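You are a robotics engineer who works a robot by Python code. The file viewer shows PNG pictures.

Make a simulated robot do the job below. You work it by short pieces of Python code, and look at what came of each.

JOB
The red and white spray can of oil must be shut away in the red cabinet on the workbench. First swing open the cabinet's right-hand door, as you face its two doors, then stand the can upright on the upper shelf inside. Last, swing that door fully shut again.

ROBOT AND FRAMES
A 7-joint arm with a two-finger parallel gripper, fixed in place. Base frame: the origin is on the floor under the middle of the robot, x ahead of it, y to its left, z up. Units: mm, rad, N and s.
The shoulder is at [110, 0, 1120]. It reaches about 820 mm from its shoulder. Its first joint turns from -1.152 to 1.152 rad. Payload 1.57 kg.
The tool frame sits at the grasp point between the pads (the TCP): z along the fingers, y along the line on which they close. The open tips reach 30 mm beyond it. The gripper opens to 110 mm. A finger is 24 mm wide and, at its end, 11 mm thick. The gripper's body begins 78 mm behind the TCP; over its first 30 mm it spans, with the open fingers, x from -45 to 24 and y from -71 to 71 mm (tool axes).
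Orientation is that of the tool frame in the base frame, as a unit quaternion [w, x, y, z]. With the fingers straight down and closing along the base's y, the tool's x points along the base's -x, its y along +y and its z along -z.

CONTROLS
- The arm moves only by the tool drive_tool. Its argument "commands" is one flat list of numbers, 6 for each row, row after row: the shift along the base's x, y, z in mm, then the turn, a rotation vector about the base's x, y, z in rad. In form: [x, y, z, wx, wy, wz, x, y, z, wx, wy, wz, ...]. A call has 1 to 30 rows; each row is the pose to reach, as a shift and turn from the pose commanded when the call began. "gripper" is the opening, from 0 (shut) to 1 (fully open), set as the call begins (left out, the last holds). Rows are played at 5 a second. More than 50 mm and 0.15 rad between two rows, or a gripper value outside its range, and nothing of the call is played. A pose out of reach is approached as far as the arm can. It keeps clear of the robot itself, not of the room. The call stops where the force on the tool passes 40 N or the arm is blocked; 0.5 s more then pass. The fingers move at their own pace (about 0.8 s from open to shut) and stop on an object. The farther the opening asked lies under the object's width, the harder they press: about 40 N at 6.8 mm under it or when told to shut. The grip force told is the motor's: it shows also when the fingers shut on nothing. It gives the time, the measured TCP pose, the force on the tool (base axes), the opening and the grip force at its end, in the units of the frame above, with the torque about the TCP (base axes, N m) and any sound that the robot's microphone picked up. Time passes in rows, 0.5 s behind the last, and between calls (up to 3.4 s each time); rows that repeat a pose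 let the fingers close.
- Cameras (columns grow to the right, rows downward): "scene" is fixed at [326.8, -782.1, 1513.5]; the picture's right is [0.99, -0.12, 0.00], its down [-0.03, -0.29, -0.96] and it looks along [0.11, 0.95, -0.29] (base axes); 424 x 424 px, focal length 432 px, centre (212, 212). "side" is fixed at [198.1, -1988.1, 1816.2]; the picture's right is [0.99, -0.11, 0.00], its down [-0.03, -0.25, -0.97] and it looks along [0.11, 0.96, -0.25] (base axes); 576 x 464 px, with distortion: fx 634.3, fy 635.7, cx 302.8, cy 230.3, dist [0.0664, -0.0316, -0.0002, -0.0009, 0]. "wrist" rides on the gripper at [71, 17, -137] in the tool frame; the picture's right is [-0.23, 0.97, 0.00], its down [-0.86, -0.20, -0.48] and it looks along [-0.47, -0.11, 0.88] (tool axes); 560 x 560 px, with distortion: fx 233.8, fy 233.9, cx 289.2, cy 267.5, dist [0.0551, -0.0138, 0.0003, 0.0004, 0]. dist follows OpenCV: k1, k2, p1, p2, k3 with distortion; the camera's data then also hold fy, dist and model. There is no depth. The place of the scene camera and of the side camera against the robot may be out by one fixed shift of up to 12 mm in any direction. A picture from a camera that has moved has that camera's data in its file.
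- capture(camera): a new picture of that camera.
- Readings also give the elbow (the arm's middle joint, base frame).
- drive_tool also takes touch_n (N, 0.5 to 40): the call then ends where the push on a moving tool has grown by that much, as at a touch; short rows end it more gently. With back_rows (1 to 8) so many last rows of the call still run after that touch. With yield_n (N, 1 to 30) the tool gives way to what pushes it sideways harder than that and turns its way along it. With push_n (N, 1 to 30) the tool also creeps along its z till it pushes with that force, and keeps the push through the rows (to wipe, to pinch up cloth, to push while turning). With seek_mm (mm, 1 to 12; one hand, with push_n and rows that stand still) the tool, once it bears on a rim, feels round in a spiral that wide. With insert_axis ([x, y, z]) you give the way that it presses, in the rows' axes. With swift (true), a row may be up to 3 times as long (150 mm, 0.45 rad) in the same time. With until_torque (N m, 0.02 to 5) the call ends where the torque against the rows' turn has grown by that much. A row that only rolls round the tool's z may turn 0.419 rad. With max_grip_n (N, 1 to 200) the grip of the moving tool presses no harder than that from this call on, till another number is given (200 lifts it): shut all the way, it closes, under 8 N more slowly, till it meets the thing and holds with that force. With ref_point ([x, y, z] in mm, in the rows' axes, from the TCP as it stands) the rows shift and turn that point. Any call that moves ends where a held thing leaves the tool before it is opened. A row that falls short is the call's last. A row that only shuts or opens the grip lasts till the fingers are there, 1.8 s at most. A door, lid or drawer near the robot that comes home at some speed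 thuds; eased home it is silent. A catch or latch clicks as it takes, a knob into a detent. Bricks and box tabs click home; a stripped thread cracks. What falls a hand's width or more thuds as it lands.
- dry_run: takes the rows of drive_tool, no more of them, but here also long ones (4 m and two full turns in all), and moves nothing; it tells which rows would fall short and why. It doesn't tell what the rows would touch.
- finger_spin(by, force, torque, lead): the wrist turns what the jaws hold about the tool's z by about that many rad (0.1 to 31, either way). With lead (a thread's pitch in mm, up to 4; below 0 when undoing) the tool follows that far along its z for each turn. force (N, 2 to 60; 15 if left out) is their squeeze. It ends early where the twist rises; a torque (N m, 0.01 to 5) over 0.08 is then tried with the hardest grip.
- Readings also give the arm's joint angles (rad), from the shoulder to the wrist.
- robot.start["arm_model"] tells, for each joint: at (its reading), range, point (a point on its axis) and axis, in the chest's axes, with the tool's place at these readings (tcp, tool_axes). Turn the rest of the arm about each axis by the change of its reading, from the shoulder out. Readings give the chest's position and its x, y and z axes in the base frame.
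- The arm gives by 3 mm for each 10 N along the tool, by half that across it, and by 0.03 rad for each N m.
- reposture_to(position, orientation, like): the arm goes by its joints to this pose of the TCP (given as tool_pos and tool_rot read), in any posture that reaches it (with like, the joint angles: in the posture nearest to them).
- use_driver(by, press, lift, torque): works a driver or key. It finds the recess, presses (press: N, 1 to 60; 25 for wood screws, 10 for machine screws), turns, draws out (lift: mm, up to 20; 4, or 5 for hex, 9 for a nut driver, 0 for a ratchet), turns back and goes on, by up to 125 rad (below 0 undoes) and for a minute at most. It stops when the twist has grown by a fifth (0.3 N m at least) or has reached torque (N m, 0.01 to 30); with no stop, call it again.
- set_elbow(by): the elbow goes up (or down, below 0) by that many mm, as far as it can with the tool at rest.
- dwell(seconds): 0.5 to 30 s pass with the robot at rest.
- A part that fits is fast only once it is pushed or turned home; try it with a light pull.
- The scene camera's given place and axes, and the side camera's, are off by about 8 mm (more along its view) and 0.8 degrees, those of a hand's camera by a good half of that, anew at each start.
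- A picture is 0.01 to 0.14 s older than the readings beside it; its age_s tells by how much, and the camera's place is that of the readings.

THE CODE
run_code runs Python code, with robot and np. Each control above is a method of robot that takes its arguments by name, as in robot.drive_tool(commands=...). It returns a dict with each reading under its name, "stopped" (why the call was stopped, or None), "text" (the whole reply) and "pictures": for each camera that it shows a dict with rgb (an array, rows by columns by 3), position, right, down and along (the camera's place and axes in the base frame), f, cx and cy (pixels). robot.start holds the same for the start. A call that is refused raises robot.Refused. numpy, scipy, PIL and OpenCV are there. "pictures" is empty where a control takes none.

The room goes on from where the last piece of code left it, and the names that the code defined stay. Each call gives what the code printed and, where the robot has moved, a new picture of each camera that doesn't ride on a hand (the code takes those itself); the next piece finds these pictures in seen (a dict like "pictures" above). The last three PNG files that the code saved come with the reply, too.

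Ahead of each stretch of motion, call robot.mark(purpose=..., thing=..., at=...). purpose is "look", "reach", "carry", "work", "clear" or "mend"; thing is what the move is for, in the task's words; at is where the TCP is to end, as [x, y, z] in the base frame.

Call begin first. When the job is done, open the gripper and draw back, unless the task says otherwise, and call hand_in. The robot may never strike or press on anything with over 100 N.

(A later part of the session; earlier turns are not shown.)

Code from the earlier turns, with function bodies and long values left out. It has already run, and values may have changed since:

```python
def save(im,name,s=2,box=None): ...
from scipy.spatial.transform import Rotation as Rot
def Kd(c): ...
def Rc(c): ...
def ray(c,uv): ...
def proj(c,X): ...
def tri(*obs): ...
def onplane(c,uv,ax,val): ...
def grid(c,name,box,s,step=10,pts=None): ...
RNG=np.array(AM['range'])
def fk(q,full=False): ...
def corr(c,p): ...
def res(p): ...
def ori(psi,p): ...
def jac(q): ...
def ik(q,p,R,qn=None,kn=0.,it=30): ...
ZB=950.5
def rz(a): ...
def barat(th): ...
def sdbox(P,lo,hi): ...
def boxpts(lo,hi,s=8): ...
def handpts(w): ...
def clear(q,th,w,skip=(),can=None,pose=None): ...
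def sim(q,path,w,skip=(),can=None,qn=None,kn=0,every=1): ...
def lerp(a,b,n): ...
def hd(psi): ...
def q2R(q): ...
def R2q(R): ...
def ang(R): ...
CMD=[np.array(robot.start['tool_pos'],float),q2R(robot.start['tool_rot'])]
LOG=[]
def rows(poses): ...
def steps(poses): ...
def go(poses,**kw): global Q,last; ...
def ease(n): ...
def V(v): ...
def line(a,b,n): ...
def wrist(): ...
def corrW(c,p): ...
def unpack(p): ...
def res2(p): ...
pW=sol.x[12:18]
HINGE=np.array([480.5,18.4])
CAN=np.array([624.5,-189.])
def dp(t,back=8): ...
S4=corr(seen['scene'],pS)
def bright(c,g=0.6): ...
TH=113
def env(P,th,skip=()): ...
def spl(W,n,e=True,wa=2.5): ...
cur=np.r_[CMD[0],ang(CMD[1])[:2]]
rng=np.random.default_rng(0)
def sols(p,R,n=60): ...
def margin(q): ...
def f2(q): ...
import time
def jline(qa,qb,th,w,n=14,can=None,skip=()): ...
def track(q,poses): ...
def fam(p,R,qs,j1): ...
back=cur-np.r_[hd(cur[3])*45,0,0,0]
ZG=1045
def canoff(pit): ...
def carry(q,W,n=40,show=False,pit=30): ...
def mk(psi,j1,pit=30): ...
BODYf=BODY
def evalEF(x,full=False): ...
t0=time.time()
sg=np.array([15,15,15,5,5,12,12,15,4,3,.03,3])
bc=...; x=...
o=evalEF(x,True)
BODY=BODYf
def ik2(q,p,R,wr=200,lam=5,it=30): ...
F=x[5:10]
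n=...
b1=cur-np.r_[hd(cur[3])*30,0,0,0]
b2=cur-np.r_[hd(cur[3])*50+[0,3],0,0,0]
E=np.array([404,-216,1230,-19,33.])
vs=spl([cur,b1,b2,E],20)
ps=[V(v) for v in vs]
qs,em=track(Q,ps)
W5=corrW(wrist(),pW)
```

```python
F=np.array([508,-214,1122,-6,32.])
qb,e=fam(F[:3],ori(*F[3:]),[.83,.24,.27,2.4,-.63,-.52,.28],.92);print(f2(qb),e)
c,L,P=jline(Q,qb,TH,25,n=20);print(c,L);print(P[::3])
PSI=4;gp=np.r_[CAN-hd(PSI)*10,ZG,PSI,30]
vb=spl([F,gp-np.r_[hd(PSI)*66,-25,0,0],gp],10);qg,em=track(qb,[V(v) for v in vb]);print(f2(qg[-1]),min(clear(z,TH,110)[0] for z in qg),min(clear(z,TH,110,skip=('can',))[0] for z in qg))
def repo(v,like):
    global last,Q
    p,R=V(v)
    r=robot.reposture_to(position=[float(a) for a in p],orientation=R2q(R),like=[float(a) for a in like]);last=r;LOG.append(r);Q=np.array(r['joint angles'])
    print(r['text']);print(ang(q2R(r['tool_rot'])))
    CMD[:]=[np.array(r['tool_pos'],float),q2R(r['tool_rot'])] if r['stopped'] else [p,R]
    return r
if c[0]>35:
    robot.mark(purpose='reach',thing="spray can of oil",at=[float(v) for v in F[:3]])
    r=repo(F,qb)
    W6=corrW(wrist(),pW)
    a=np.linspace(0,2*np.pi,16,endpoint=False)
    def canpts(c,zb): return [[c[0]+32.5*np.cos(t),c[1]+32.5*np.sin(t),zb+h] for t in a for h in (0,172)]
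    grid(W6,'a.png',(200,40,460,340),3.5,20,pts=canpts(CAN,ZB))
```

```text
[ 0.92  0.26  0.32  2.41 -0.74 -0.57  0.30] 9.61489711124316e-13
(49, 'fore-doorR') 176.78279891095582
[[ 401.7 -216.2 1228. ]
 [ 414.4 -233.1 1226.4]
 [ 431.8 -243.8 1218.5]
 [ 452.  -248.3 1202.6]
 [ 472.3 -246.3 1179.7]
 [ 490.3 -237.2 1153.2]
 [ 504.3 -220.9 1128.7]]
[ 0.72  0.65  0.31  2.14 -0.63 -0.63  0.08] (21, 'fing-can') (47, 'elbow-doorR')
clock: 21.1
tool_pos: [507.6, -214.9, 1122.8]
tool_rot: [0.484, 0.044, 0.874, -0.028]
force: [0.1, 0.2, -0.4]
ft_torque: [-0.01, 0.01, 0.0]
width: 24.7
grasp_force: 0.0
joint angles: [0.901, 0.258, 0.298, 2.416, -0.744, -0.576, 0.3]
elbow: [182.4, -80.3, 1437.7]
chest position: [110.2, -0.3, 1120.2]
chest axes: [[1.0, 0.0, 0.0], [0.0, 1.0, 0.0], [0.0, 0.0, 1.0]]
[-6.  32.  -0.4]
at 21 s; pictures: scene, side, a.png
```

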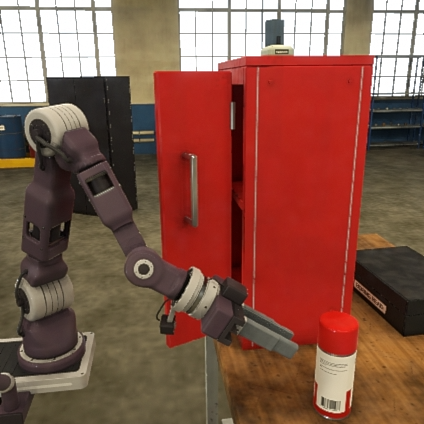

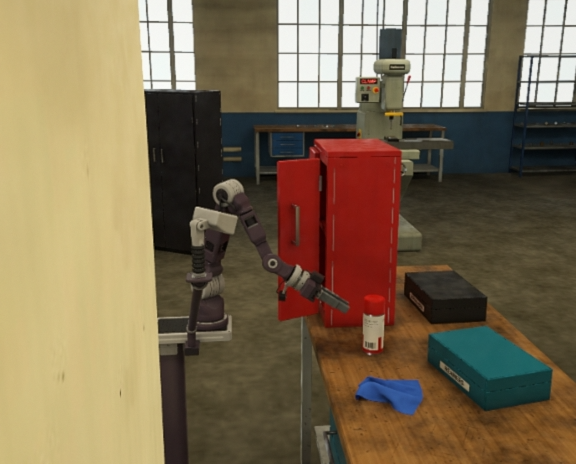

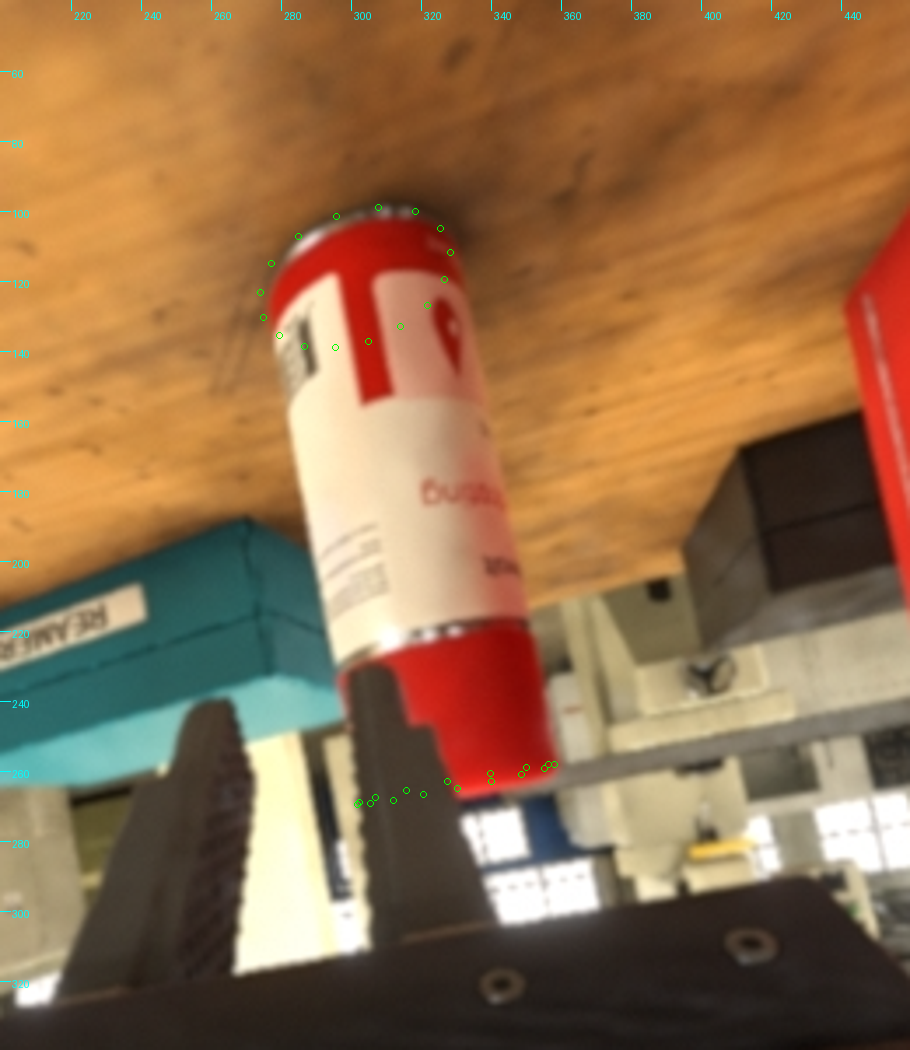

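```python
A=[];b=[]
for c,uv,sg_ in ((W6,(282.5,160),1),(W6,(338,150),-1),(W6,(292,205),1),(W6,(348.5,205),-1),(S4,(316,360),-1),(S4,(355.5,360),1)):
    o,v=ray(c,uv);n=np.array([-v[1],v[0]]);n/=np.linalg.norm(n);A.append([n[0],n[1],-sg_]);b.append(o[:2]@n)
s=np.linalg.lstsq(np.array(A),np.array(b),rcond=None)[0];print(s,np.array(A)@s-b)
CAN=s[:2].copy()
assert np.linalg.norm(CAN-[624.5,-187])<6
gp=np.r_[CAN-hd(PSI)*10,ZG,PSI,30]
ps=[V(v) for v in spl([F,gp-np.r_[hd(PSI)*66,-28,0,0],gp],15)]
robot.mark(purpose='reach',thing="spray can of oil",at=[float(v) for v in gp[:3]])
r=go(ps,gripper=0.92)
W7=corrW(wrist(),pW);grid(W7,'a.png',(140,40,460,360),3,20,pts=canpts(CAN,ZB))
if not r['stopped'] and np.linalg.norm(r['force'])<3:
    r=go([tuple(CMD)],gripper=0.0,max_grip_n=30)
W8=corrW(wrist(),pW);grid(W8,'b.png',(140,40,460,360),3,20,pts=canpts(CAN,ZB))
```

```text
[ 626.  -186.4   32.1] [ 0.4 -0.3 -0.5  0.4 -0.1  0.1]
clock: 24.4
tool_pos: [614.5, -187.0, 1045.6]
tool_rot: [0.498, -0.029, 0.866, 0.015]
force: [0.4, 0.5, 0.3]
ft_torque: [-0.02, -0.02, 0.03]
width: 101.6
grasp_force: 0.0
joint angles: [0.689, 0.644, 0.284, 2.138, -0.614, -0.635, 0.082]
elbow: [284.9, -135.8, 1375.7]
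joints allow a turn about the tool's z of: [3.665, -4.363]
chest position: [110.2, -0.3, 1120.2]
chest axes: [[1.0, 0.0, 0.0], [0.0, 1.0, 0.0], [0.0, 0.0, 1.0]]
heading,pitch,roll [ 3.7 30.2 -0.2]
clock: 26.1
tool_pos: [614.5, -187.2, 1045.7]
tool_rot: [0.499, -0.031, 0.866, 0.016]
force: [-1.0, -0.3, 0.5]
mean force: [-0.02, -0.02, -0.19]
ft_torque: [-0.02, 0.0, 0.01]
width: 65.2
grasp_force: 21.9
joint angles: [0.698, 0.646, 0.288, 2.136, -0.63, -0.634, 0.086]
elbow: [285.9, -135.7, 1375.8]
joints allow a turn about the tool's z of: [3.665, -4.363]
chest position: [110.2, -0.3, 1120.2]
chest axes: [[1.0, 0.0, 0.0], [0.0, 1.0, 0.0], [0.0, 0.0, 1.0]]
heading,pitch,roll [ 4.  30.1 -0.2]
at 26 s; pictures: scene, side, a.png, b.png
```

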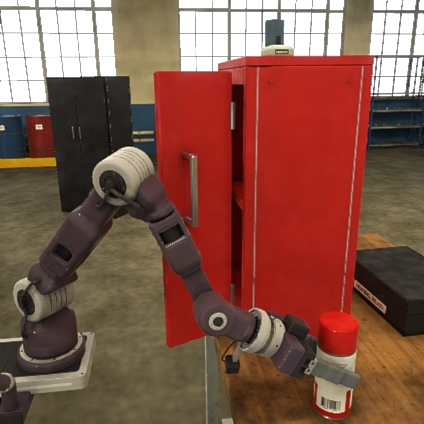

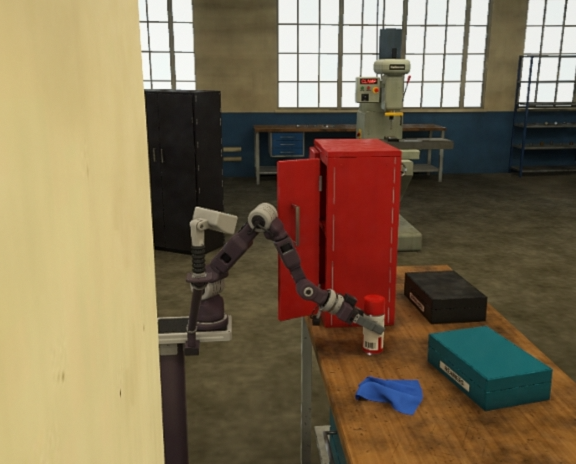

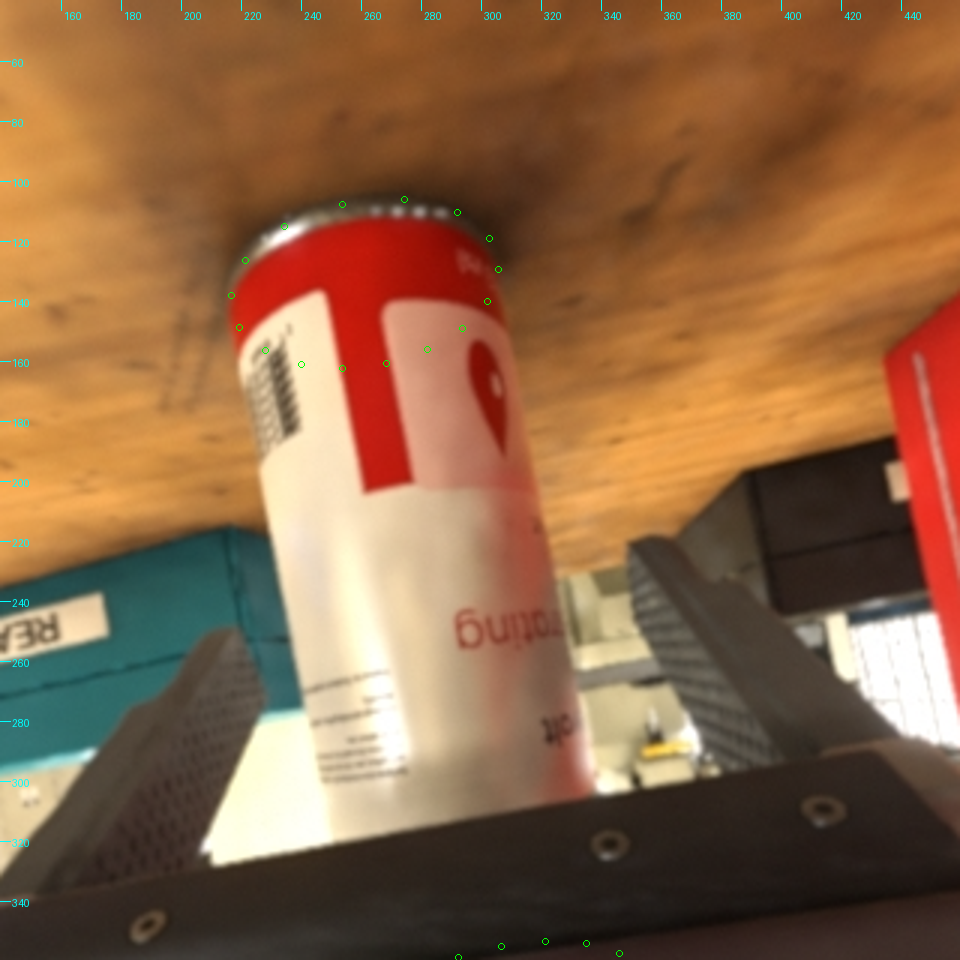

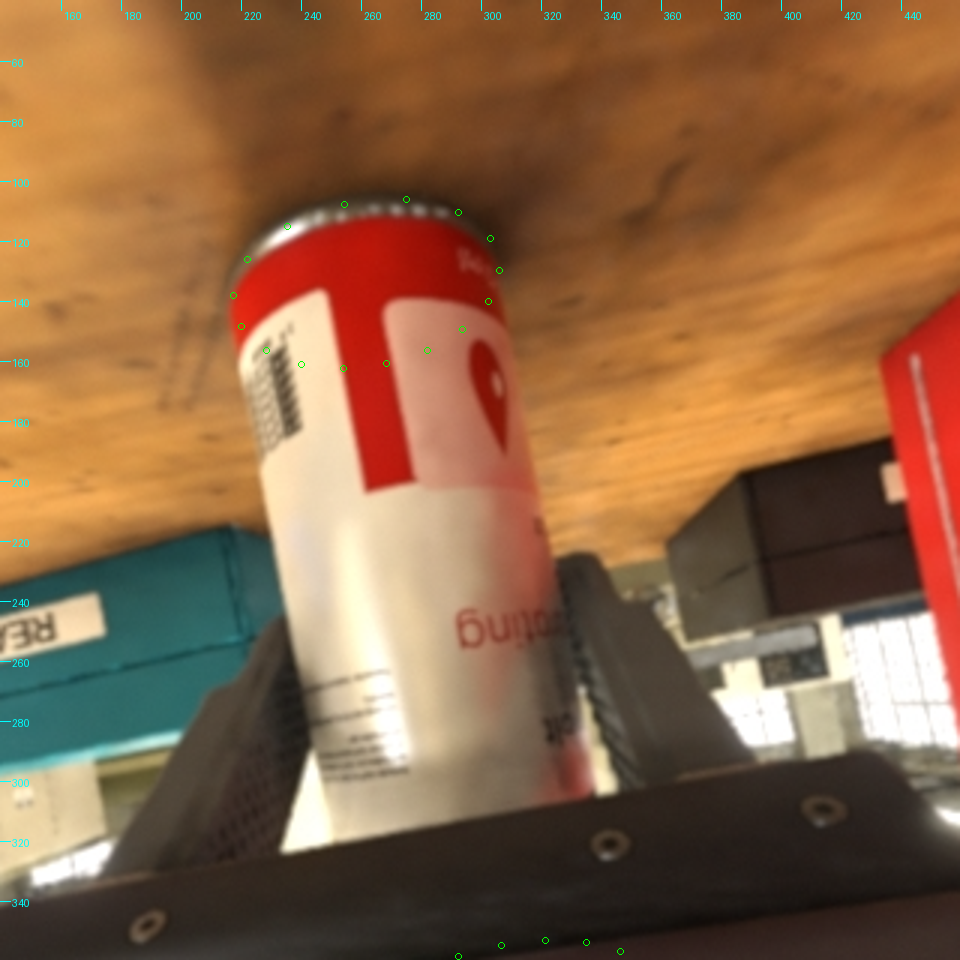

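```python
BODY=BODYf[::4]
endp=np.array([400,103,1378,0,30.])
def mkW(x):
    W=[gp,gp+[-8,-4,40,0,0]]+[np.r_[x[4*i:4*i+4],30] for i in range(4)]+[endp];return W
def evalC(x,n=36,full=False):
    W=mkW(x);vs=spl(W,n,e=False);q=Q.copy();qs=[];em=0
    for v in vs:
        q,e=ik(q,*V(v),it=4);qs.append(q);em=max(em,e)
    qs=np.array(qs)
    cs=min(clear(qq,TH,65,skip=('can','bench'),can=canoff(30))[0] for qq in qs[3:-2:2])
    mg=np.minimum(qs-RNG[:,0],RNG[:,1]-qs).min(1)
    L=np.linalg.norm(np.diff(vs[:,:3],axis=0),axis=1).sum();La=np.abs(np.diff(vs[:,3])).sum()
    dq=np.abs(np.diff(qs,axis=0)).max();Lq=np.linalg.norm(np.diff(qs,axis=0),axis=1).sum()
    cost=L+La+40*Lq+15*max(0,40-cs[0])+300*np.maximum(0,.15-mg).sum()+1500*max(0,dq-.22)+5*min(em,30)
    if full:return cost,L,La,Lq,dq,cs,mg.min(),em,qs,vs
    return cost
starts=[np.array([520,-220,1130,-10,410,-210,1230,-20,260,-70,1340,0,285,65,1378,5.]),
        np.array([540,-200,1170,15,420,-190,1290,20,250,-50,1370,15,290,70,1378,10.]),
        np.array([500,-220,1100,-15,380,-190,1170,-25,255,-70,1300,-10,285,65,1370,5.])]
best=[]
for x in starts:
    bc=evalC(x);t0=time.time();n=0;sg=np.array([20,20,25,7]*4)
    while time.time()-t0<35:
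        y=x+sg*rng.normal(size=16)*(rng.random(16)<.3);c=evalC(y);n+=1
        if c<bc:x,bc=y,c
    o=evalC(x,full=True);print(n,x.reshape(4,4),np.round(o[:5],2),o[5:8]);best.append((bc,x))
    for i in range(0,36,4):print('  ',o[9][i],f2(o[8][i]))
BODY=BODYf
```

```text
135 [[ 499.9 -212.6 1204.8  -15.2]
 [ 403.6 -207.2 1251.9  -31.7]
 [ 251.7  -40.  1346.2  -16.1]
 [ 261.4   36.  1330.2   10.3]] [1198.3  793.    87.9    4.8    0.2] ((37, 'fing-doorR'), np.float64(0.10169230433239917), np.float64(0.13809664366633012))
   [ 612.2 -189.3 1068.7    4.    30. ] [ 0.73  0.58  0.32  2.14 -0.68 -0.59  0.15]
   [ 570.1 -202.6 1145.3   -1.6   30. ] [ 0.87  0.33  0.39  2.22 -0.81 -0.47  0.39]
   [ 500.5 -212.6 1204.3  -15.1   30. ] [ 0.94  0.02  0.38  2.35 -0.78 -0.35  0.60]
   [ 421.3 -208.9 1243.1  -30.5   30. ] [ 0.88 -0.28  0.31  2.45 -0.74 -0.12  0.79]
   [ 347.7 -181.7 1284.7  -30.2   30. ] [ 0.18 -0.61 -0.14  2.43 -0.76  0.36  0.77]
   [ 278.7 -109.4 1328.5  -24.3   30. ] [-0.03 -0.91  0.07  2.28 -0.52  0.87  0.66]
   [ 251.8  -33.3 1345.9  -14.6   30. ] [-0.10 -0.98  0.27  2.16 -0.36  1.06  0.65]
   [ 261.5   36.  1330.2   10.3   30. ] [-0.39 -0.99  0.26  2.21 -0.24  0.94  0.51]
   [ 318.3   81.2 1346.2    8.3   30. ] [-0.26 -0.77  0.37  2.15 -0.27  0.78  0.61]
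132 [[ 550.4 -151.4 1137.8   -4. ]
 [ 412.9 -184.3 1281.7  -23.2]
 [ 282.2  -68.8 1356.     0.9]
 [ 306.8   85.6 1368.4   11.4]] [1539.9  763.8   73.     4.8    0.2] ((6, 'fore-doorR'), np.float64(0.14778196090355467), np.float64(0.015160062359055497))
   [ 612.8 -190.6 1068.3    4.    30. ] [ 0.74  0.59  0.32  2.13 -0.69 -0.59  0.16]
   [ 564.8 -156.6 1125.9   -1.8   30. ] [ 0.66  0.30  0.31  2.32 -0.48 -0.53  0.17]
   [ 505.6 -159.7 1186.2  -11.6   30. ] [ 0.66  0.00  0.30  2.41 -0.41 -0.34  0.31]
   [ 446.7 -179.3 1251.8  -21.2   30. ] [ 0.40 -0.26 -0.03  2.41 -0.80 -0.07  0.76]
   [ 384.5 -177.8 1299.8  -21.5   30. ] [-0.11 -0.57 -0.33  2.32 -0.76  0.39  0.67]
   [ 311.  -125.6 1337.8   -8.9   30. ] [-0.36 -0.90 -0.19  2.20 -0.56  0.86  0.45]
   [ 282.5  -56.  1357.7    2.3   30. ] [-0.44 -0.96 -0.00  2.11 -0.40  1.02  0.42]
   [ 293.4   45.1 1364.5    9.5   30. ] [-0.40 -0.84  0.24  2.09 -0.31  0.94  0.55]
   [ 326.    94.2 1371.4    9.8   30. ] [-0.31 -0.70  0.36  2.04 -0.32  0.85  0.64]
129 [[ 469.3 -254.4 1162.7  -25.1]
 [ 403.  -213.7 1248.7  -32.3]
 [ 206.8  -79.4 1326.    -5.2]
 [ 290.7   81.  1325.5   -2.7]] [1129.2  874.7   68.5    4.7    0.1] ((44, 'fore-doorR'), np.float64(0.15788864681692605), np.float64(0.010885557276613729))
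   [ 611.9 -189.2 1072.     4.    30. ] [ 0.74  0.58  0.32  2.14 -0.69 -0.58  0.16]
   [ 553.9 -222.1 1123.4   -6.9   30. ] [ 0.80  0.35  0.30  2.27 -0.61 -0.53  0.24]
   [ 469.2 -254.4 1162.7  -25.1   30. ] [ 0.74  0.09  0.17  2.40 -0.27 -0.41  0.17]
   [ 413.  -220.8 1239.8  -32.1   30. ] [ 0.76 -0.26  0.24  2.36 -0.09 -0.01  0.16]
   [ 329.7 -176.9 1285.2  -26.    30. ] [ 0.37 -0.63 -0.10  2.33 -0.10  0.39  0.04]
   [ 235.9 -124.8 1317.5  -11.4   30. ] [ 0.12 -1.00 -0.19  2.17 -0.07  0.92 -0.11]
   [ 209.7  -57.6 1326.    -4.7   30. ] [ 0.13 -1.11 -0.03  2.11  0.05  1.10 -0.08]
   [ 256.8   47.5 1325.6   -3.4   30. ] [ 0.31 -1.05  0.34  2.11  0.25  0.99  0.08]
   [ 326.3   93.5 1336.2   -1.8   30. ] [ 0.45 -0.88  0.56  2.03  0.32  0.84  0.13]
at 26 s; pictures: none, as the robot has not moved
```

```python
Wc=[gp,gp+[-8,-4,40,0,0],[530,-232,1135,-14,30],[465,-248,1180,-26,30],[400,-222,1248,-31,30],[310,-165,1315,-22,30],[238,-65,1360,-7,30],[262,50,1378,-1,30],[330,96,1380,0,30],[410,103,1380,0,30]]
for n,dq0 in ((40,0),(80,0),(80,.06),(80,-.06)):
    vs=spl(Wc,n);q,_=fam(*V(gp),Q,Q[0]+dq0);qs=[]
    for v in vs:
        q,e=ik(q,*V(v),it=6);qs.append(q)
    qs=np.array(qs);cs=[clear(qq,TH,65,skip=('can','bench'),can=canoff(30))[0] for qq in qs]
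    print(n,dq0,'margin',round(min(margin(z) for z in qs),2),'dq',np.abs(np.diff(qs,axis=0)).max().round(2),min(cs),f2(qs[-1]))
    if n==40:
        for i in range(0,40,3):print('  ',vs[i],f2(qs[i]),fk(qs[i],True)[2][3].round(),cs[i])
    qi,em=track(qs[-1],[V(v) for v in line(Wc[-1],[568,103,1372,0,30],10)]);print('   in',f2(qi[4]),f2(qi[-1]),clear(qi[-1],TH,65,can=canoff(30))[:5])
ps=[V(v) for v in spl(Wc,30)];print(steps(ps));print(robot.dry_run(commands=rows(ps))['text'])
```

```text
40 0 margin 0.16 dq 0.14 (33, 'fing-doorR') [ 0.34 -0.54  0.66  1.86 -0.07  0.73  0.46]
   [ 615.8 -187.2 1048.4    4.    30. ] [ 0.70  0.64  0.30  2.14 -0.63 -0.63  0.09] [ 284. -137. 1375.] (44, 'elbow-doorR')
   [ 610.7 -189.8 1077.2    4.    30. ] [ 0.75  0.56  0.33  2.14 -0.70 -0.57  0.18] [ 263. -131. 1391.] (52, 'elbow-doorR')
   [ 582.7 -205.8 1108.5   -1.    30. ] [ 0.80  0.44  0.33  2.20 -0.68 -0.54  0.24] [ 233. -113. 1414.] (59, 'fore-handleR')
   [ 519.  -235.7 1142.2  -16.3   30. ] [ 0.73  0.23  0.22  2.34 -0.39 -0.48  0.19] [ 190.  -64. 1442.] (50, 'fore-doorR')
   [ 457.1 -247.4 1187.1  -26.8   30. ] [ 0.72 -0.00  0.17  2.39 -0.26 -0.30  0.20] [ 132.  -14. 1457.] (49, 'fore-doorR')
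   [ 403.  -223.5 1245.3  -31.    30. ] [ 0.58 -0.29  0.04  2.40 -0.38 -0.02  0.39] [  51.   39. 1450.] (68, 'fore-doorR')
   [ 343.4 -190.5 1292.   -26.6   30. ] [ 0.21 -0.60 -0.19  2.33 -0.39  0.37  0.32] [ -56.   30. 1412.] (68, 'upper-plat')
   [ 288.  -144.9 1328.   -18.6   30. ] [ 0.04 -0.86 -0.15  2.21 -0.32  0.75  0.23] [-126.    6. 1361.] (68, 'upper-plat')
   [ 240.9  -82.3 1355.2   -8.7   30. ] [-0.05 -1.00 -0.01  2.06 -0.20  1.05  0.19] [-159.  -13. 1324.] (60, 'fing-doorR')
   [ 245.4   -3.5 1371.8   -3.2   30. ] [-0.01 -0.97  0.21  1.99 -0.08  1.10  0.28] [-153.    2. 1332.] (50, 'held-doorR')
   [ 275.9   67.5 1378.9   -0.6   30. ] [ 0.09 -0.88  0.42  1.93 -0.01  1.03  0.38] [-130.   32. 1355.] (53, 'fing-doorR')
   [ 344.9   98.3 1380.     0.    30. ] [ 0.22 -0.70  0.56  1.90 -0.02  0.86  0.43] [ -82.   57. 1392.] (54, 'fing-doorR')
   [ 390.9  102.6 1380.     0.    30. ] [ 0.30 -0.59  0.63  1.87 -0.05  0.76  0.45] [ -46.   64. 1412.] (40, 'fing-doorR')
   [ 410.  103. 1380.    0.   30.] [ 0.34 -0.54  0.66  1.86 -0.07  0.73  0.46] [ -30.   66. 1420.] (33, 'fing-doorR')
   in [ 0.54 -0.33  0.86  1.77 -0.21  0.61  0.54] [ 0.89 -0.04  1.35  1.68 -0.70  0.61  0.89] [(12, 'body-doorL'), (12, 'body-doorR'), (19, 'fing-doorL'), (26, 'held-shelf'), (27, 'body-wallR')]
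80 0 margin 0.16 dq 0.07 (33, 'fing-doorR') [ 0.35 -0.54  0.67  1.85 -0.05  0.73  0.44]
   in [ 0.57 -0.34  0.88  1.77 -0.19  0.61  0.52] [ 0.95 -0.05  1.41  1.67 -0.68  0.60  0.87] [(12, 'body-doorL'), (12, 'body-doorR'), (19, 'fing-doorL'), (26, 'held-shelf'), (27, 'body-wallR')]
80 0.06 margin 0.14 dq 0.09 (33, 'fing-doorR') [ 0.26 -0.52  0.64  1.87 -0.16  0.73  0.54]
   in [ 0.45 -0.31  0.81  1.79 -0.31  0.61  0.62] [ 0.66 -0.03  1.15  1.68 -0.74  0.62  0.92] [(12, 'body-doorL'), (12, 'body-doorR'), (19, 'fing-doorL'), (26, 'held-shelf'), (27, 'body-wallR')]
80 -0.06 margin 0.17 dq 0.06 (32, 'elbow-doorR') [ 0.44 -0.57  0.68  1.83  0.06  0.74  0.34]
   in [ 0.67 -0.37  0.92  1.74 -0.06  0.62  0.41] [ 1.10 -0.08  1.52  1.66 -0.60  0.59  0.81] [(12, 'body-doorL'), (12, 'body-doorR'), (18, 'fing-doorL'), (26, 'held-shelf'), (27, 'body-wallR')]
(np.float64(39.420143257388915), 0.12665619632431177)
every row is in reach
at 26 s; pictures: scene, side
```

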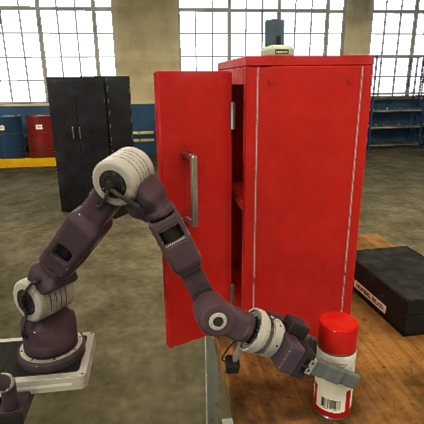

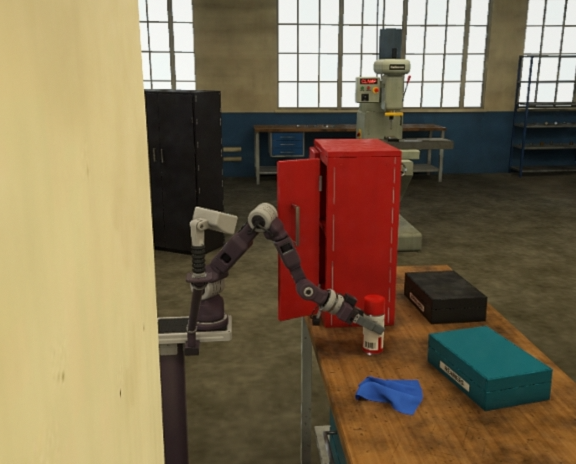

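```python
Wc=[gp,gp+[-8,-4,40,0,0],[530,-232,1135,-14,30],[465,-248,1180,-26,30],[400,-222,1250,-31,30],[312,-165,1325,-22,30],[243,-65,1378,-7,30],[264,50,1388,-1,30],[330,96,1384,0,30],[410,103,1380,0,30]]
ps=[V(v) for v in spl(Wc,30)]
qs,em=track(Q,[V(v) for v in spl(Wc,60)]);print(em,min(margin(z) for z in qs),min(clear(qq,TH,65,skip=('can','bench'),can=canoff(30))[0] for qq in qs),steps(ps))
robot.mark(purpose='carry',thing="spray can of oil",at=[565.,103.,1346.])
r=go(ps)
W9=corrW(wrist(),pW);grid(bright(W9,.7),'a.png',(0,0,560,560),2,20)
```

```text
0.016878279074216285 0.16458185085467614 (33, 'fing-doorR') (np.float64(39.243940544900376), 0.12663297368085444)
clock: 32.4
tool_pos: [408.7, 105.8, 1380.7]
tool_rot: [0.498, 0.001, 0.867, -0.001]
force: [0.0, 0.0, -2.2]
ft_torque: [0.01, 0.03, 0.01]
width: 65.1
grasp_force: 27.3
joint angles: [0.311, -0.531, 0.658, 1.857, -0.11, 0.738, 0.494]
elbow: [-30.3, 60.4, 1421.7]
joints allow a turn about the tool's z of: [3.316, -4.189]
chest position: [110.2, -0.3, 1120.2]
chest axes: [[1.0, 0.0, 0.0], [0.0, 1.0, 0.0], [0.0, 0.0, 1.0]]
heading,pitch,roll [-0.2 30.3 -0. ]
at 32 s; pictures: scene, side, a.png
```

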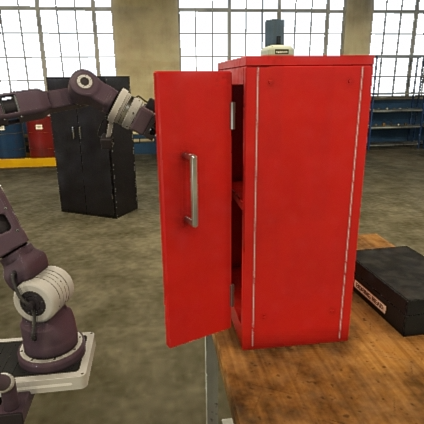

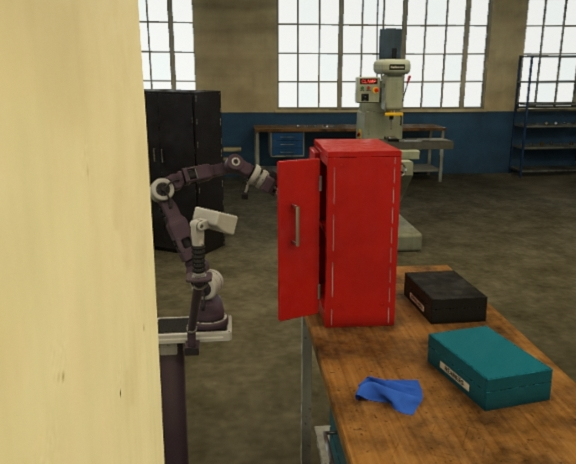

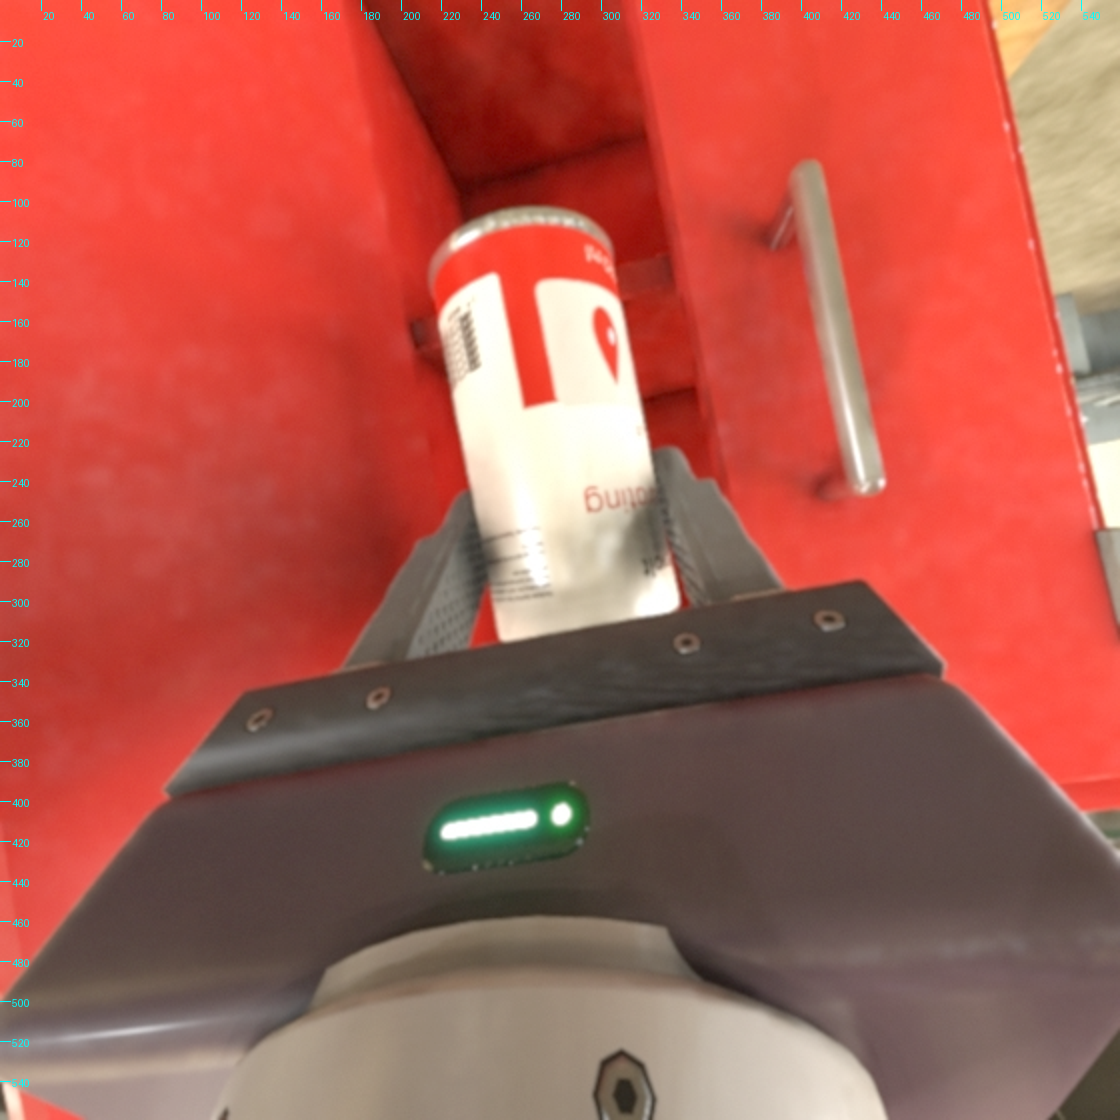

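```python
e=HINGE+rz(TH)@(np.array([500,20.])-HINGE)
pts=[[481,170,z] for z in range(1100,1400,40)]+[[500,170,z] for z in range(1100,1400,40)]+[[*e,z] for z in range(1100,1400,40)]+[[520,y,1251] for y in (25,45,150,165)]+[[735,y,1251] for y in (25,190,210)]+[[735,y,1003] for y in (25,100,190)]
grid(bright(W9,.6),'a.png',(160,40,400,280),4.5,10,pts=pts)
print(proj(W9,[[520,160,1251],[735,200,1251]]))
```

```text
[[323.9 146.5]
 [339.6 197.1]]
at 32 s; pictures: a.png
```

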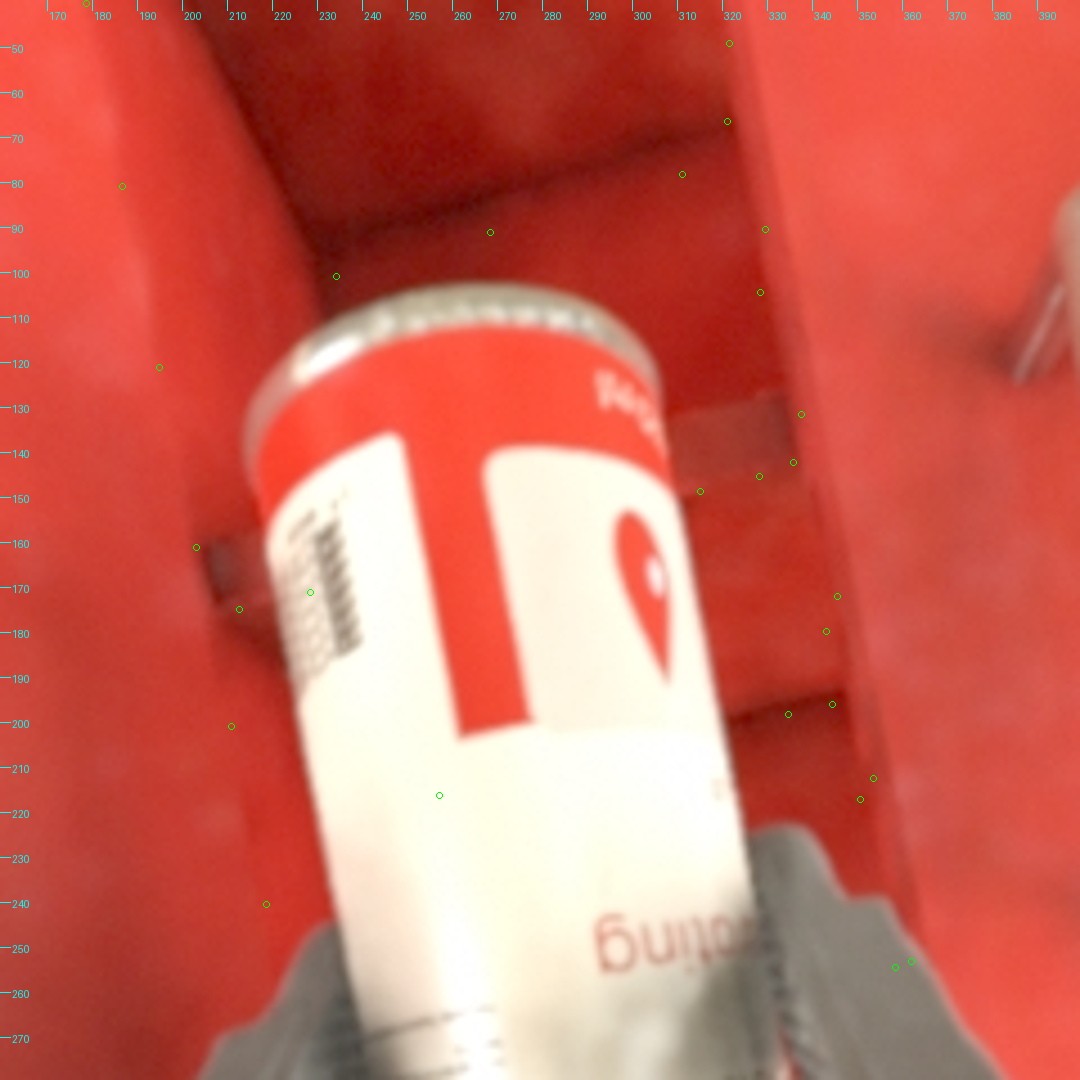

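```python
a0=np.array([410,103,1380,0,30.]);a1=np.array([568,103,1357,0,30.])
vs=spl([a0,[490,103,1375,0,30],[548,103,1367,0,30],a1],16)
qs,em=track(Q,[V(v) for v in vs]);print(em,f2(qs[-1]),min(clear(qq,TH,65,skip=('can',),can=canoff(30))[0] for qq in qs))
r=go([V(v) for v in vs])
W10=corrW(wrist(),pW)
c=r['tool_pos'];grid(bright(W10,.6),'a.png',(100,0,460,340),3,20,pts=[[520,y,1251] for y in range(30,170,20)])
```

```text
0.018328889524969486 [ 0.83 -0.05  1.29  1.75 -0.75  0.55  0.95] (12, 'body-doorL')
clock: 35.9
tool_pos: [567.4, 102.9, 1357.6]
tool_rot: [0.498, 0.001, 0.867, -0.001]
force: [0.8, 1.0, -3.2]
ft_torque: [0.06, -0.01, 0.01]
width: 65.1
grasp_force: 27.2
joint angles: [0.798, -0.037, 1.265, 1.744, -0.77, 0.567, 0.967]
elbow: [124.4, 20.9, 1456.9]
joints allow a turn about the tool's z of: [2.094, -4.014]
chest position: [110.2, -0.3, 1120.2]
chest axes: [[1.0, 0.0, 0.0], [0.0, 1.0, 0.0], [0.0, 0.0, 1.0]]
heading,pitch,roll [-0.2 30.3 -0. ]
at 36 s; pictures: scene, side, a.png
```

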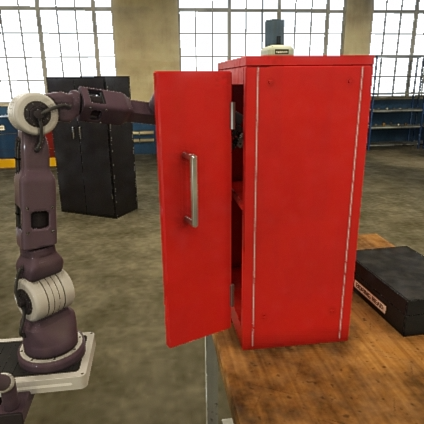

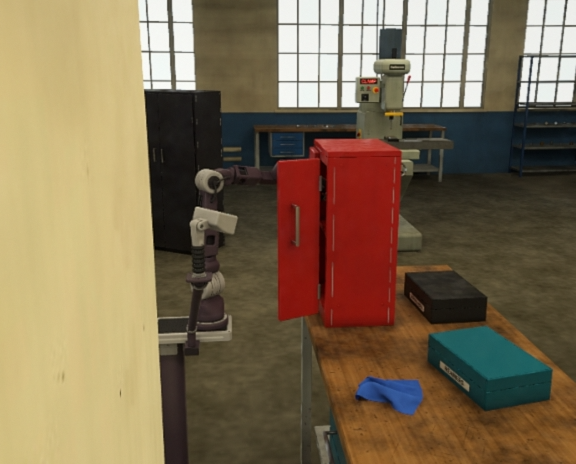

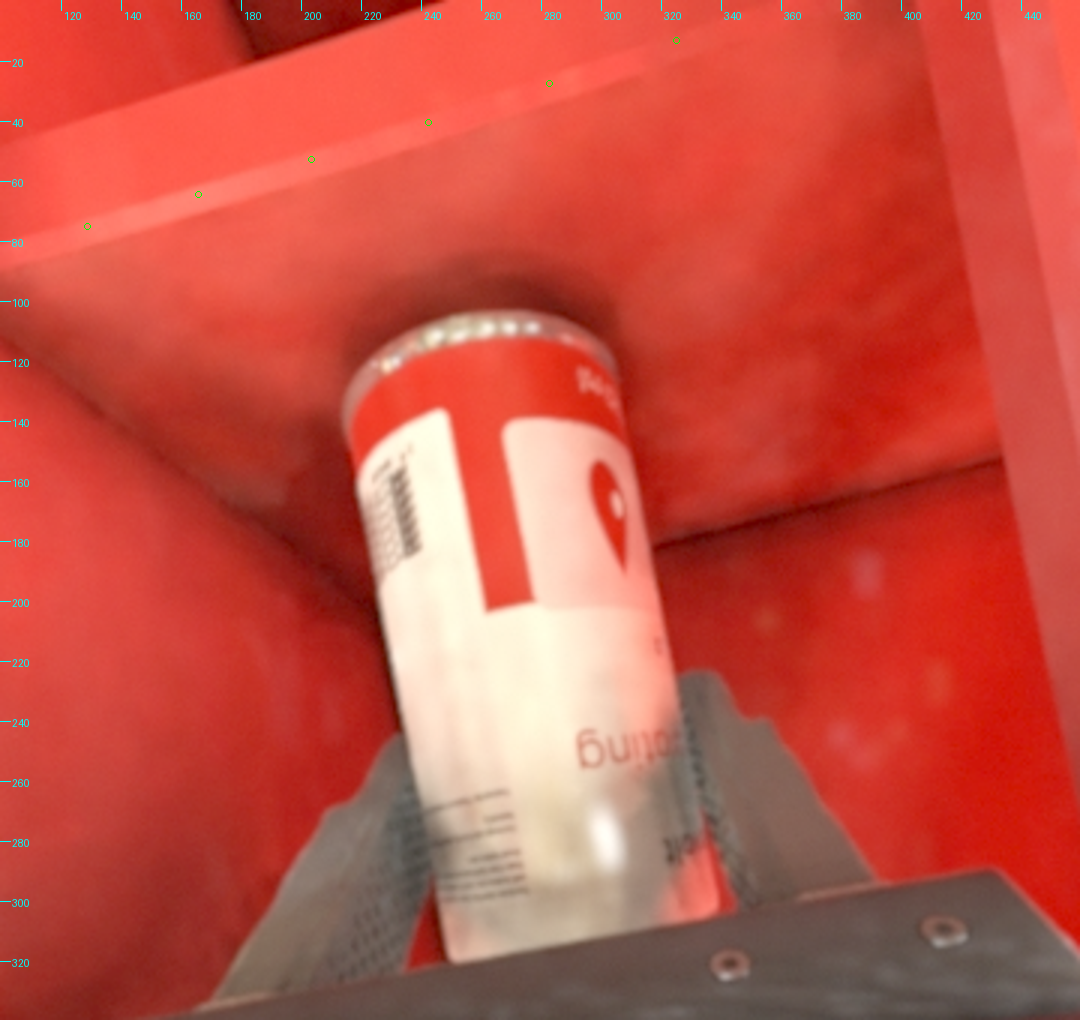

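```python
r=go([V([568,103,z,0,30]) for z in np.arange(1354,1337,-2.)],touch_n=3)
print(r['stopped'])
W11=corrW(wrist(),pW);grid(bright(W11,.6),'a.png',(100,0,460,340),3,20)
```

```text
clock: 37.9
tool_pos: [566.5, 103.8, 1345.8]
tool_rot: [0.499, 0.001, 0.866, -0.001]
force: [0.2, 0.7, -1.5]
ft_torque: [0.02, 0.0, -0.02]
width: 65.1
grasp_force: 27.3
joint angles: [0.81, -0.052, 1.257, 1.806, -0.803, 0.51, 1.016]
elbow: [121.0, 23.8, 1457.0]
joints allow a turn about the tool's z of: [2.094, -4.014]
chest position: [110.2, -0.3, 1120.2]
chest axes: [[1.0, 0.0, 0.0], [0.0, 1.0, 0.0], [0.0, 0.0, 1.0]]
stopped in row 8: the force on the tool changed by as much as was asked; the commanded pose now lies on the row's line, as far along as the tool got
heading,pitch,roll [-0.2 30.1 -0. ]
stopped in row 8: the force on the tool changed by as much as was asked; the commanded pose now lies on the row's line, as far along as the tool got
at 38 s; pictures: scene, side, a.png
```

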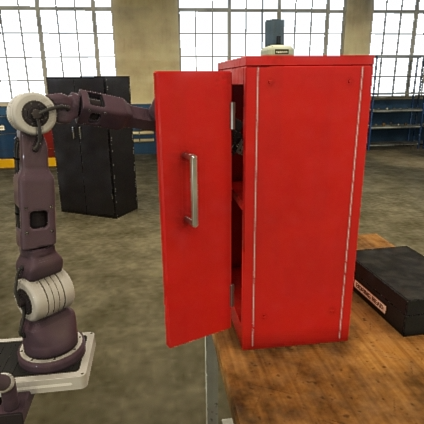

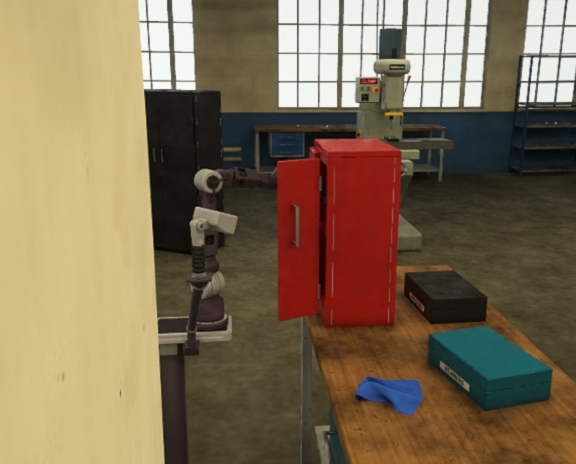

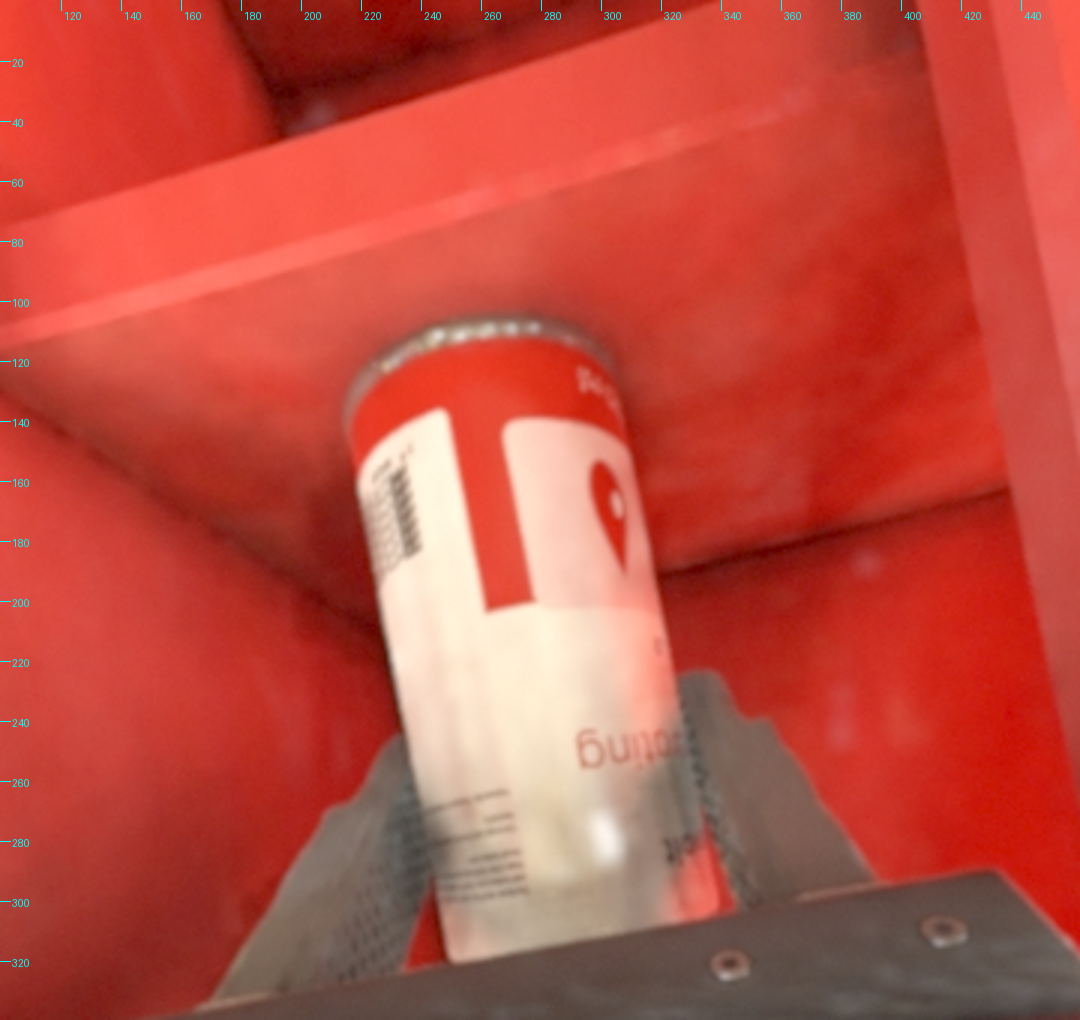

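```python
CMD[:]=[np.array([568,103,1346.]),ori(0,30)]
CAN=np.array([578,103.]);
_env=env
def env(P,th,skip=()):
    E=_env(P,th,skip=tuple(skip)+('can',))
    if 'can' not in skip:E['can']=np.maximum(np.linalg.norm(P[:,:2]-CAN,axis=1)-33,np.abs(P[:,2]-1337)-86)
    return E
p0=np.array([568,103,1346,0,30.])
Wout=[p0,[500,103,1350,0,30],[430,103,1350,0,30],[330,85,1345,5,32],[268,10,1338,17,34],[280,-85,1330,33,35],[335,-118,1323,44,35],b2,b1]
vs=spl(Wout,40);qs,em=track(Q,[V(v) for v in vs]);print(em,min(margin(z) for z in qs))
for i in list(range(0,40,2))+[39]:print(vs[i],f2(qs[i]),fk(qs[i],True)[2][3].round(),clear(qs[i],TH,80 if vs[i][0]>400 else 26)[:2])
qs2,em=track(qs[-1],[V(cur)]+[dp(t) for t in np.linspace(113,0,24)]);print(em)
for i in range(0,25,4):print(f2(qs2[i]))
```

```text
0.21827742566271144 0.020000000000000018
[ 566.1  103.  1346.2    0.    30. ] [ 0.81 -0.06  1.24  1.81 -0.78  0.50  0.99] [ 120.   27. 1457.] [(7, 'fing-can'), (11, 'fing-doorL')]
[ 556.1  103.  1347.     0.    30. ] [ 0.78 -0.12  1.18  1.81 -0.66  0.48  0.91] [ 107.   38. 1456.] [(7, 'fing-can'), (11, 'fing-doorL')]
[ 538.2  103.  1348.5    0.    30. ] [ 0.69 -0.19  1.07  1.83 -0.52  0.47  0.80] [  87.   50. 1453.] [(8, 'fing-can'), (11, 'fing-doorL')]
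[ 512.1  103.  1349.8    0.    30. ] [ 0.58 -0.27  0.94  1.87 -0.38  0.49  0.70] [  60.   58. 1449.] [(11, 'fing-doorL'), (11, 'fing-doorR')]
[ 478.3  103.  1350.     0.    30. ] [ 0.46 -0.36  0.81  1.92 -0.28  0.51  0.63] [  27.   63. 1441.] [(11, 'fing-doorL'), (11, 'fing-doorR')]
[ 442.7  103.  1350.     0.    30. ] [ 0.36 -0.46  0.72  1.97 -0.20  0.56  0.59] [  -7.   62. 1431.] [(16, 'fing-doorR'), (17, 'fing-doorL')]
[ 406.7  101.8 1349.6    0.4   30.2] [ 0.26 -0.55  0.65  2.01 -0.15  0.62  0.55] [ -39.   56. 1418.] [(27, 'fing-doorR'), (45, 'fing-doorL')]
[ 369.7   96.2 1347.8    2.    30.9] [ 0.14 -0.64  0.55  2.04 -0.10  0.70  0.50] [ -69.   39. 1403.] [(62, 'fing-doorR'), (64, 'body-doorR')]
[ 336.8   87.4 1345.5    4.4   31.8] [ 0.03 -0.72  0.46  2.07 -0.07  0.78  0.44] [ -94.   17. 1389.] [(67, 'fing-doorR'), (68, 'upper-plat')]
[ 308.5   72.3 1343.3    7.4   32.6] [-0.09 -0.80  0.36  2.08 -0.05  0.85  0.37] [-113.  -10. 1374.] [(66, 'fing-doorR'), (68, 'upper-plat')]
[ 281.8   44.6 1340.9   11.6   33.3] [-0.22 -0.88  0.22  2.09 -0.05  0.94  0.26] [-127.  -48. 1355.] [(52, 'fing-doorR'), (68, 'upper-plat')]
[ 268.2   13.4 1338.3   16.4   33.9] [-0.36 -0.94  0.07  2.09 -0.07  1.02  0.14] [-129.  -87. 1341.] [(37, 'fing-doorR'), (68, 'upper-plat')]
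[ 269.2  -19.2 1335.7   21.5   34.4] [-0.49 -0.97 -0.09  2.06 -0.11  1.08  0.03] [-119. -126. 1333.] [(29, 'fing-doorR'), (68, 'upper-plat')]
[ 273.3  -54.9 1333.1   27.1   34.8] [-0.63 -1.00 -0.25  2.00 -0.15  1.16 -0.10] [-103. -165. 1323.] [(37, 'fing-doorR'), (68, 'upper-plat')]
[ 279.7  -84.  1330.1   32.8   35. ] [-0.77 -1.04 -0.37  1.92 -0.19  1.24 -0.20] [ -82. -199. 1313.] [(46, 'fing-doorR'), (68, 'upper-plat')]
[ 301.6 -106.2 1326.3   38.9   35. ] [-0.92 -1.05 -0.50  1.84 -0.23  1.30 -0.30] [ -48. -231. 1309.] [(42, 'fing-doorR'), (68, 'upper-plat')]
[ 333.  -117.9 1323.1   43.8   35. ] [-1.08 -1.04 -0.60  1.76 -0.28  1.33 -0.37] [  -9. -253. 1310.] [(39, 'fing-doorR'), (53, 'fing-handleR')]
[ 353.5 -104.8 1322.1   46.    35. ] [-1.10 -0.97 -0.68  1.75 -0.21  1.27 -0.46] [   4. -244. 1328.] [(30, 'fing-doorR'), (31, 'fing-handleR')]
[ 365.6  -91.4 1322.    46.2   35. ] [-1.10 -0.92 -0.71  1.76 -0.18  1.21 -0.49] [  10. -235. 1341.] [(15, 'fing-handleR'), (22, 'fing-doorR')]
[ 371.5  -83.4 1322.    46.2   35. ] [-1.10 -0.89 -0.72  1.77 -0.16  1.18 -0.50] [  13. -230. 1348.] [(7, 'fing-handleR'), (17, 'fing-doorR')]
[ 372.5  -81.8 1322.    46.2   35. ] [-1.10 -0.89 -0.72  1.77 -0.15  1.18 -0.50] [  13. -229. 1349.] [(6, 'fing-handleR'), (16, 'fing-doorR')]
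0.6260659157609383
[-1.10 -0.79 -0.78  1.78 -0.07  1.09 -0.56]
[-0.93 -0.76 -0.63  1.89 -0.03  1.00 -0.48]
[-0.73 -0.71 -0.42  2.00  0.01  0.87 -0.34]
[-0.55 -0.65 -0.19  2.07  0.03  0.76 -0.18]
[-0.36 -0.57  0.05  2.09  0.02  0.66  0.01]
[-0.14 -0.48  0.30  2.06 -0.05  0.59  0.23]
[ 0.09 -0.39  0.56  2.01 -0.17  0.55  0.45]
at 38 s; pictures: none, as the robot has not moved
```

```python
p1_=np.array([425,103,1352,0,30.])
robot.mark(purpose='clear',thing="spray can of oil",at=[425.,103.,1352.])
r=go([tuple(CMD)],gripper=0.73)
assert r['width']>76
r=go([V(v) for v in line(p0,p1_,12)])
W12=corrW(wrist(),pW);grid(bright(W12,.7),'a.png',(130,40,430,340),3.5,20,pts=canpts(CAN,1251))
```

```text
clock: 38.6
tool_pos: [566.5, 103.9, 1345.9]
tool_rot: [0.499, 0.001, 0.866, -0.001]
force: [0.4, 0.2, 0.3]
mean force: [0.0, 0.16, -0.79]
ft_torque: [0.03, 0.0, -0.01]
width: 80.2
grasp_force: 0.1
joint angles: [0.81, -0.052, 1.257, 1.806, -0.803, 0.51, 1.016]
elbow: [121.0, 23.8, 1457.0]
joints allow a turn about the tool's z of: [2.094, -4.014]
chest position: [110.2, -0.3, 1120.2]
chest axes: [[1.0, 0.0, 0.0], [0.0, 1.0, 0.0], [0.0, 0.0, 1.0]]
heading,pitch,roll [-0.2 30.1 -0. ]
clock: 41.5
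tool_pos: [424.1, 103.8, 1349.5]
tool_rot: [0.5, 0.0, 0.866, -0.001]
force: [-0.4, -0.6, 0.5]
ft_torque: [-0.02, -0.02, 0.01]
width: 80.2
grasp_force: 0.1
joint angles: [0.302, -0.506, 0.686, 1.993, -0.192, 0.59, 0.592]
elbow: [-22.8, 62.5, 1424.2]
joints allow a turn about the tool's z of: [3.316, -4.363]
chest position: [110.2, -0.3, 1120.2]
chest axes: [[1.0, 0.0, 0.0], [0.0, 1.0, 0.0], [0.0, 0.0, 1.0]]
heading,pitch,roll [-0.1 30.  -0.1]
at 42 s; pictures: scene, side, a.png
```

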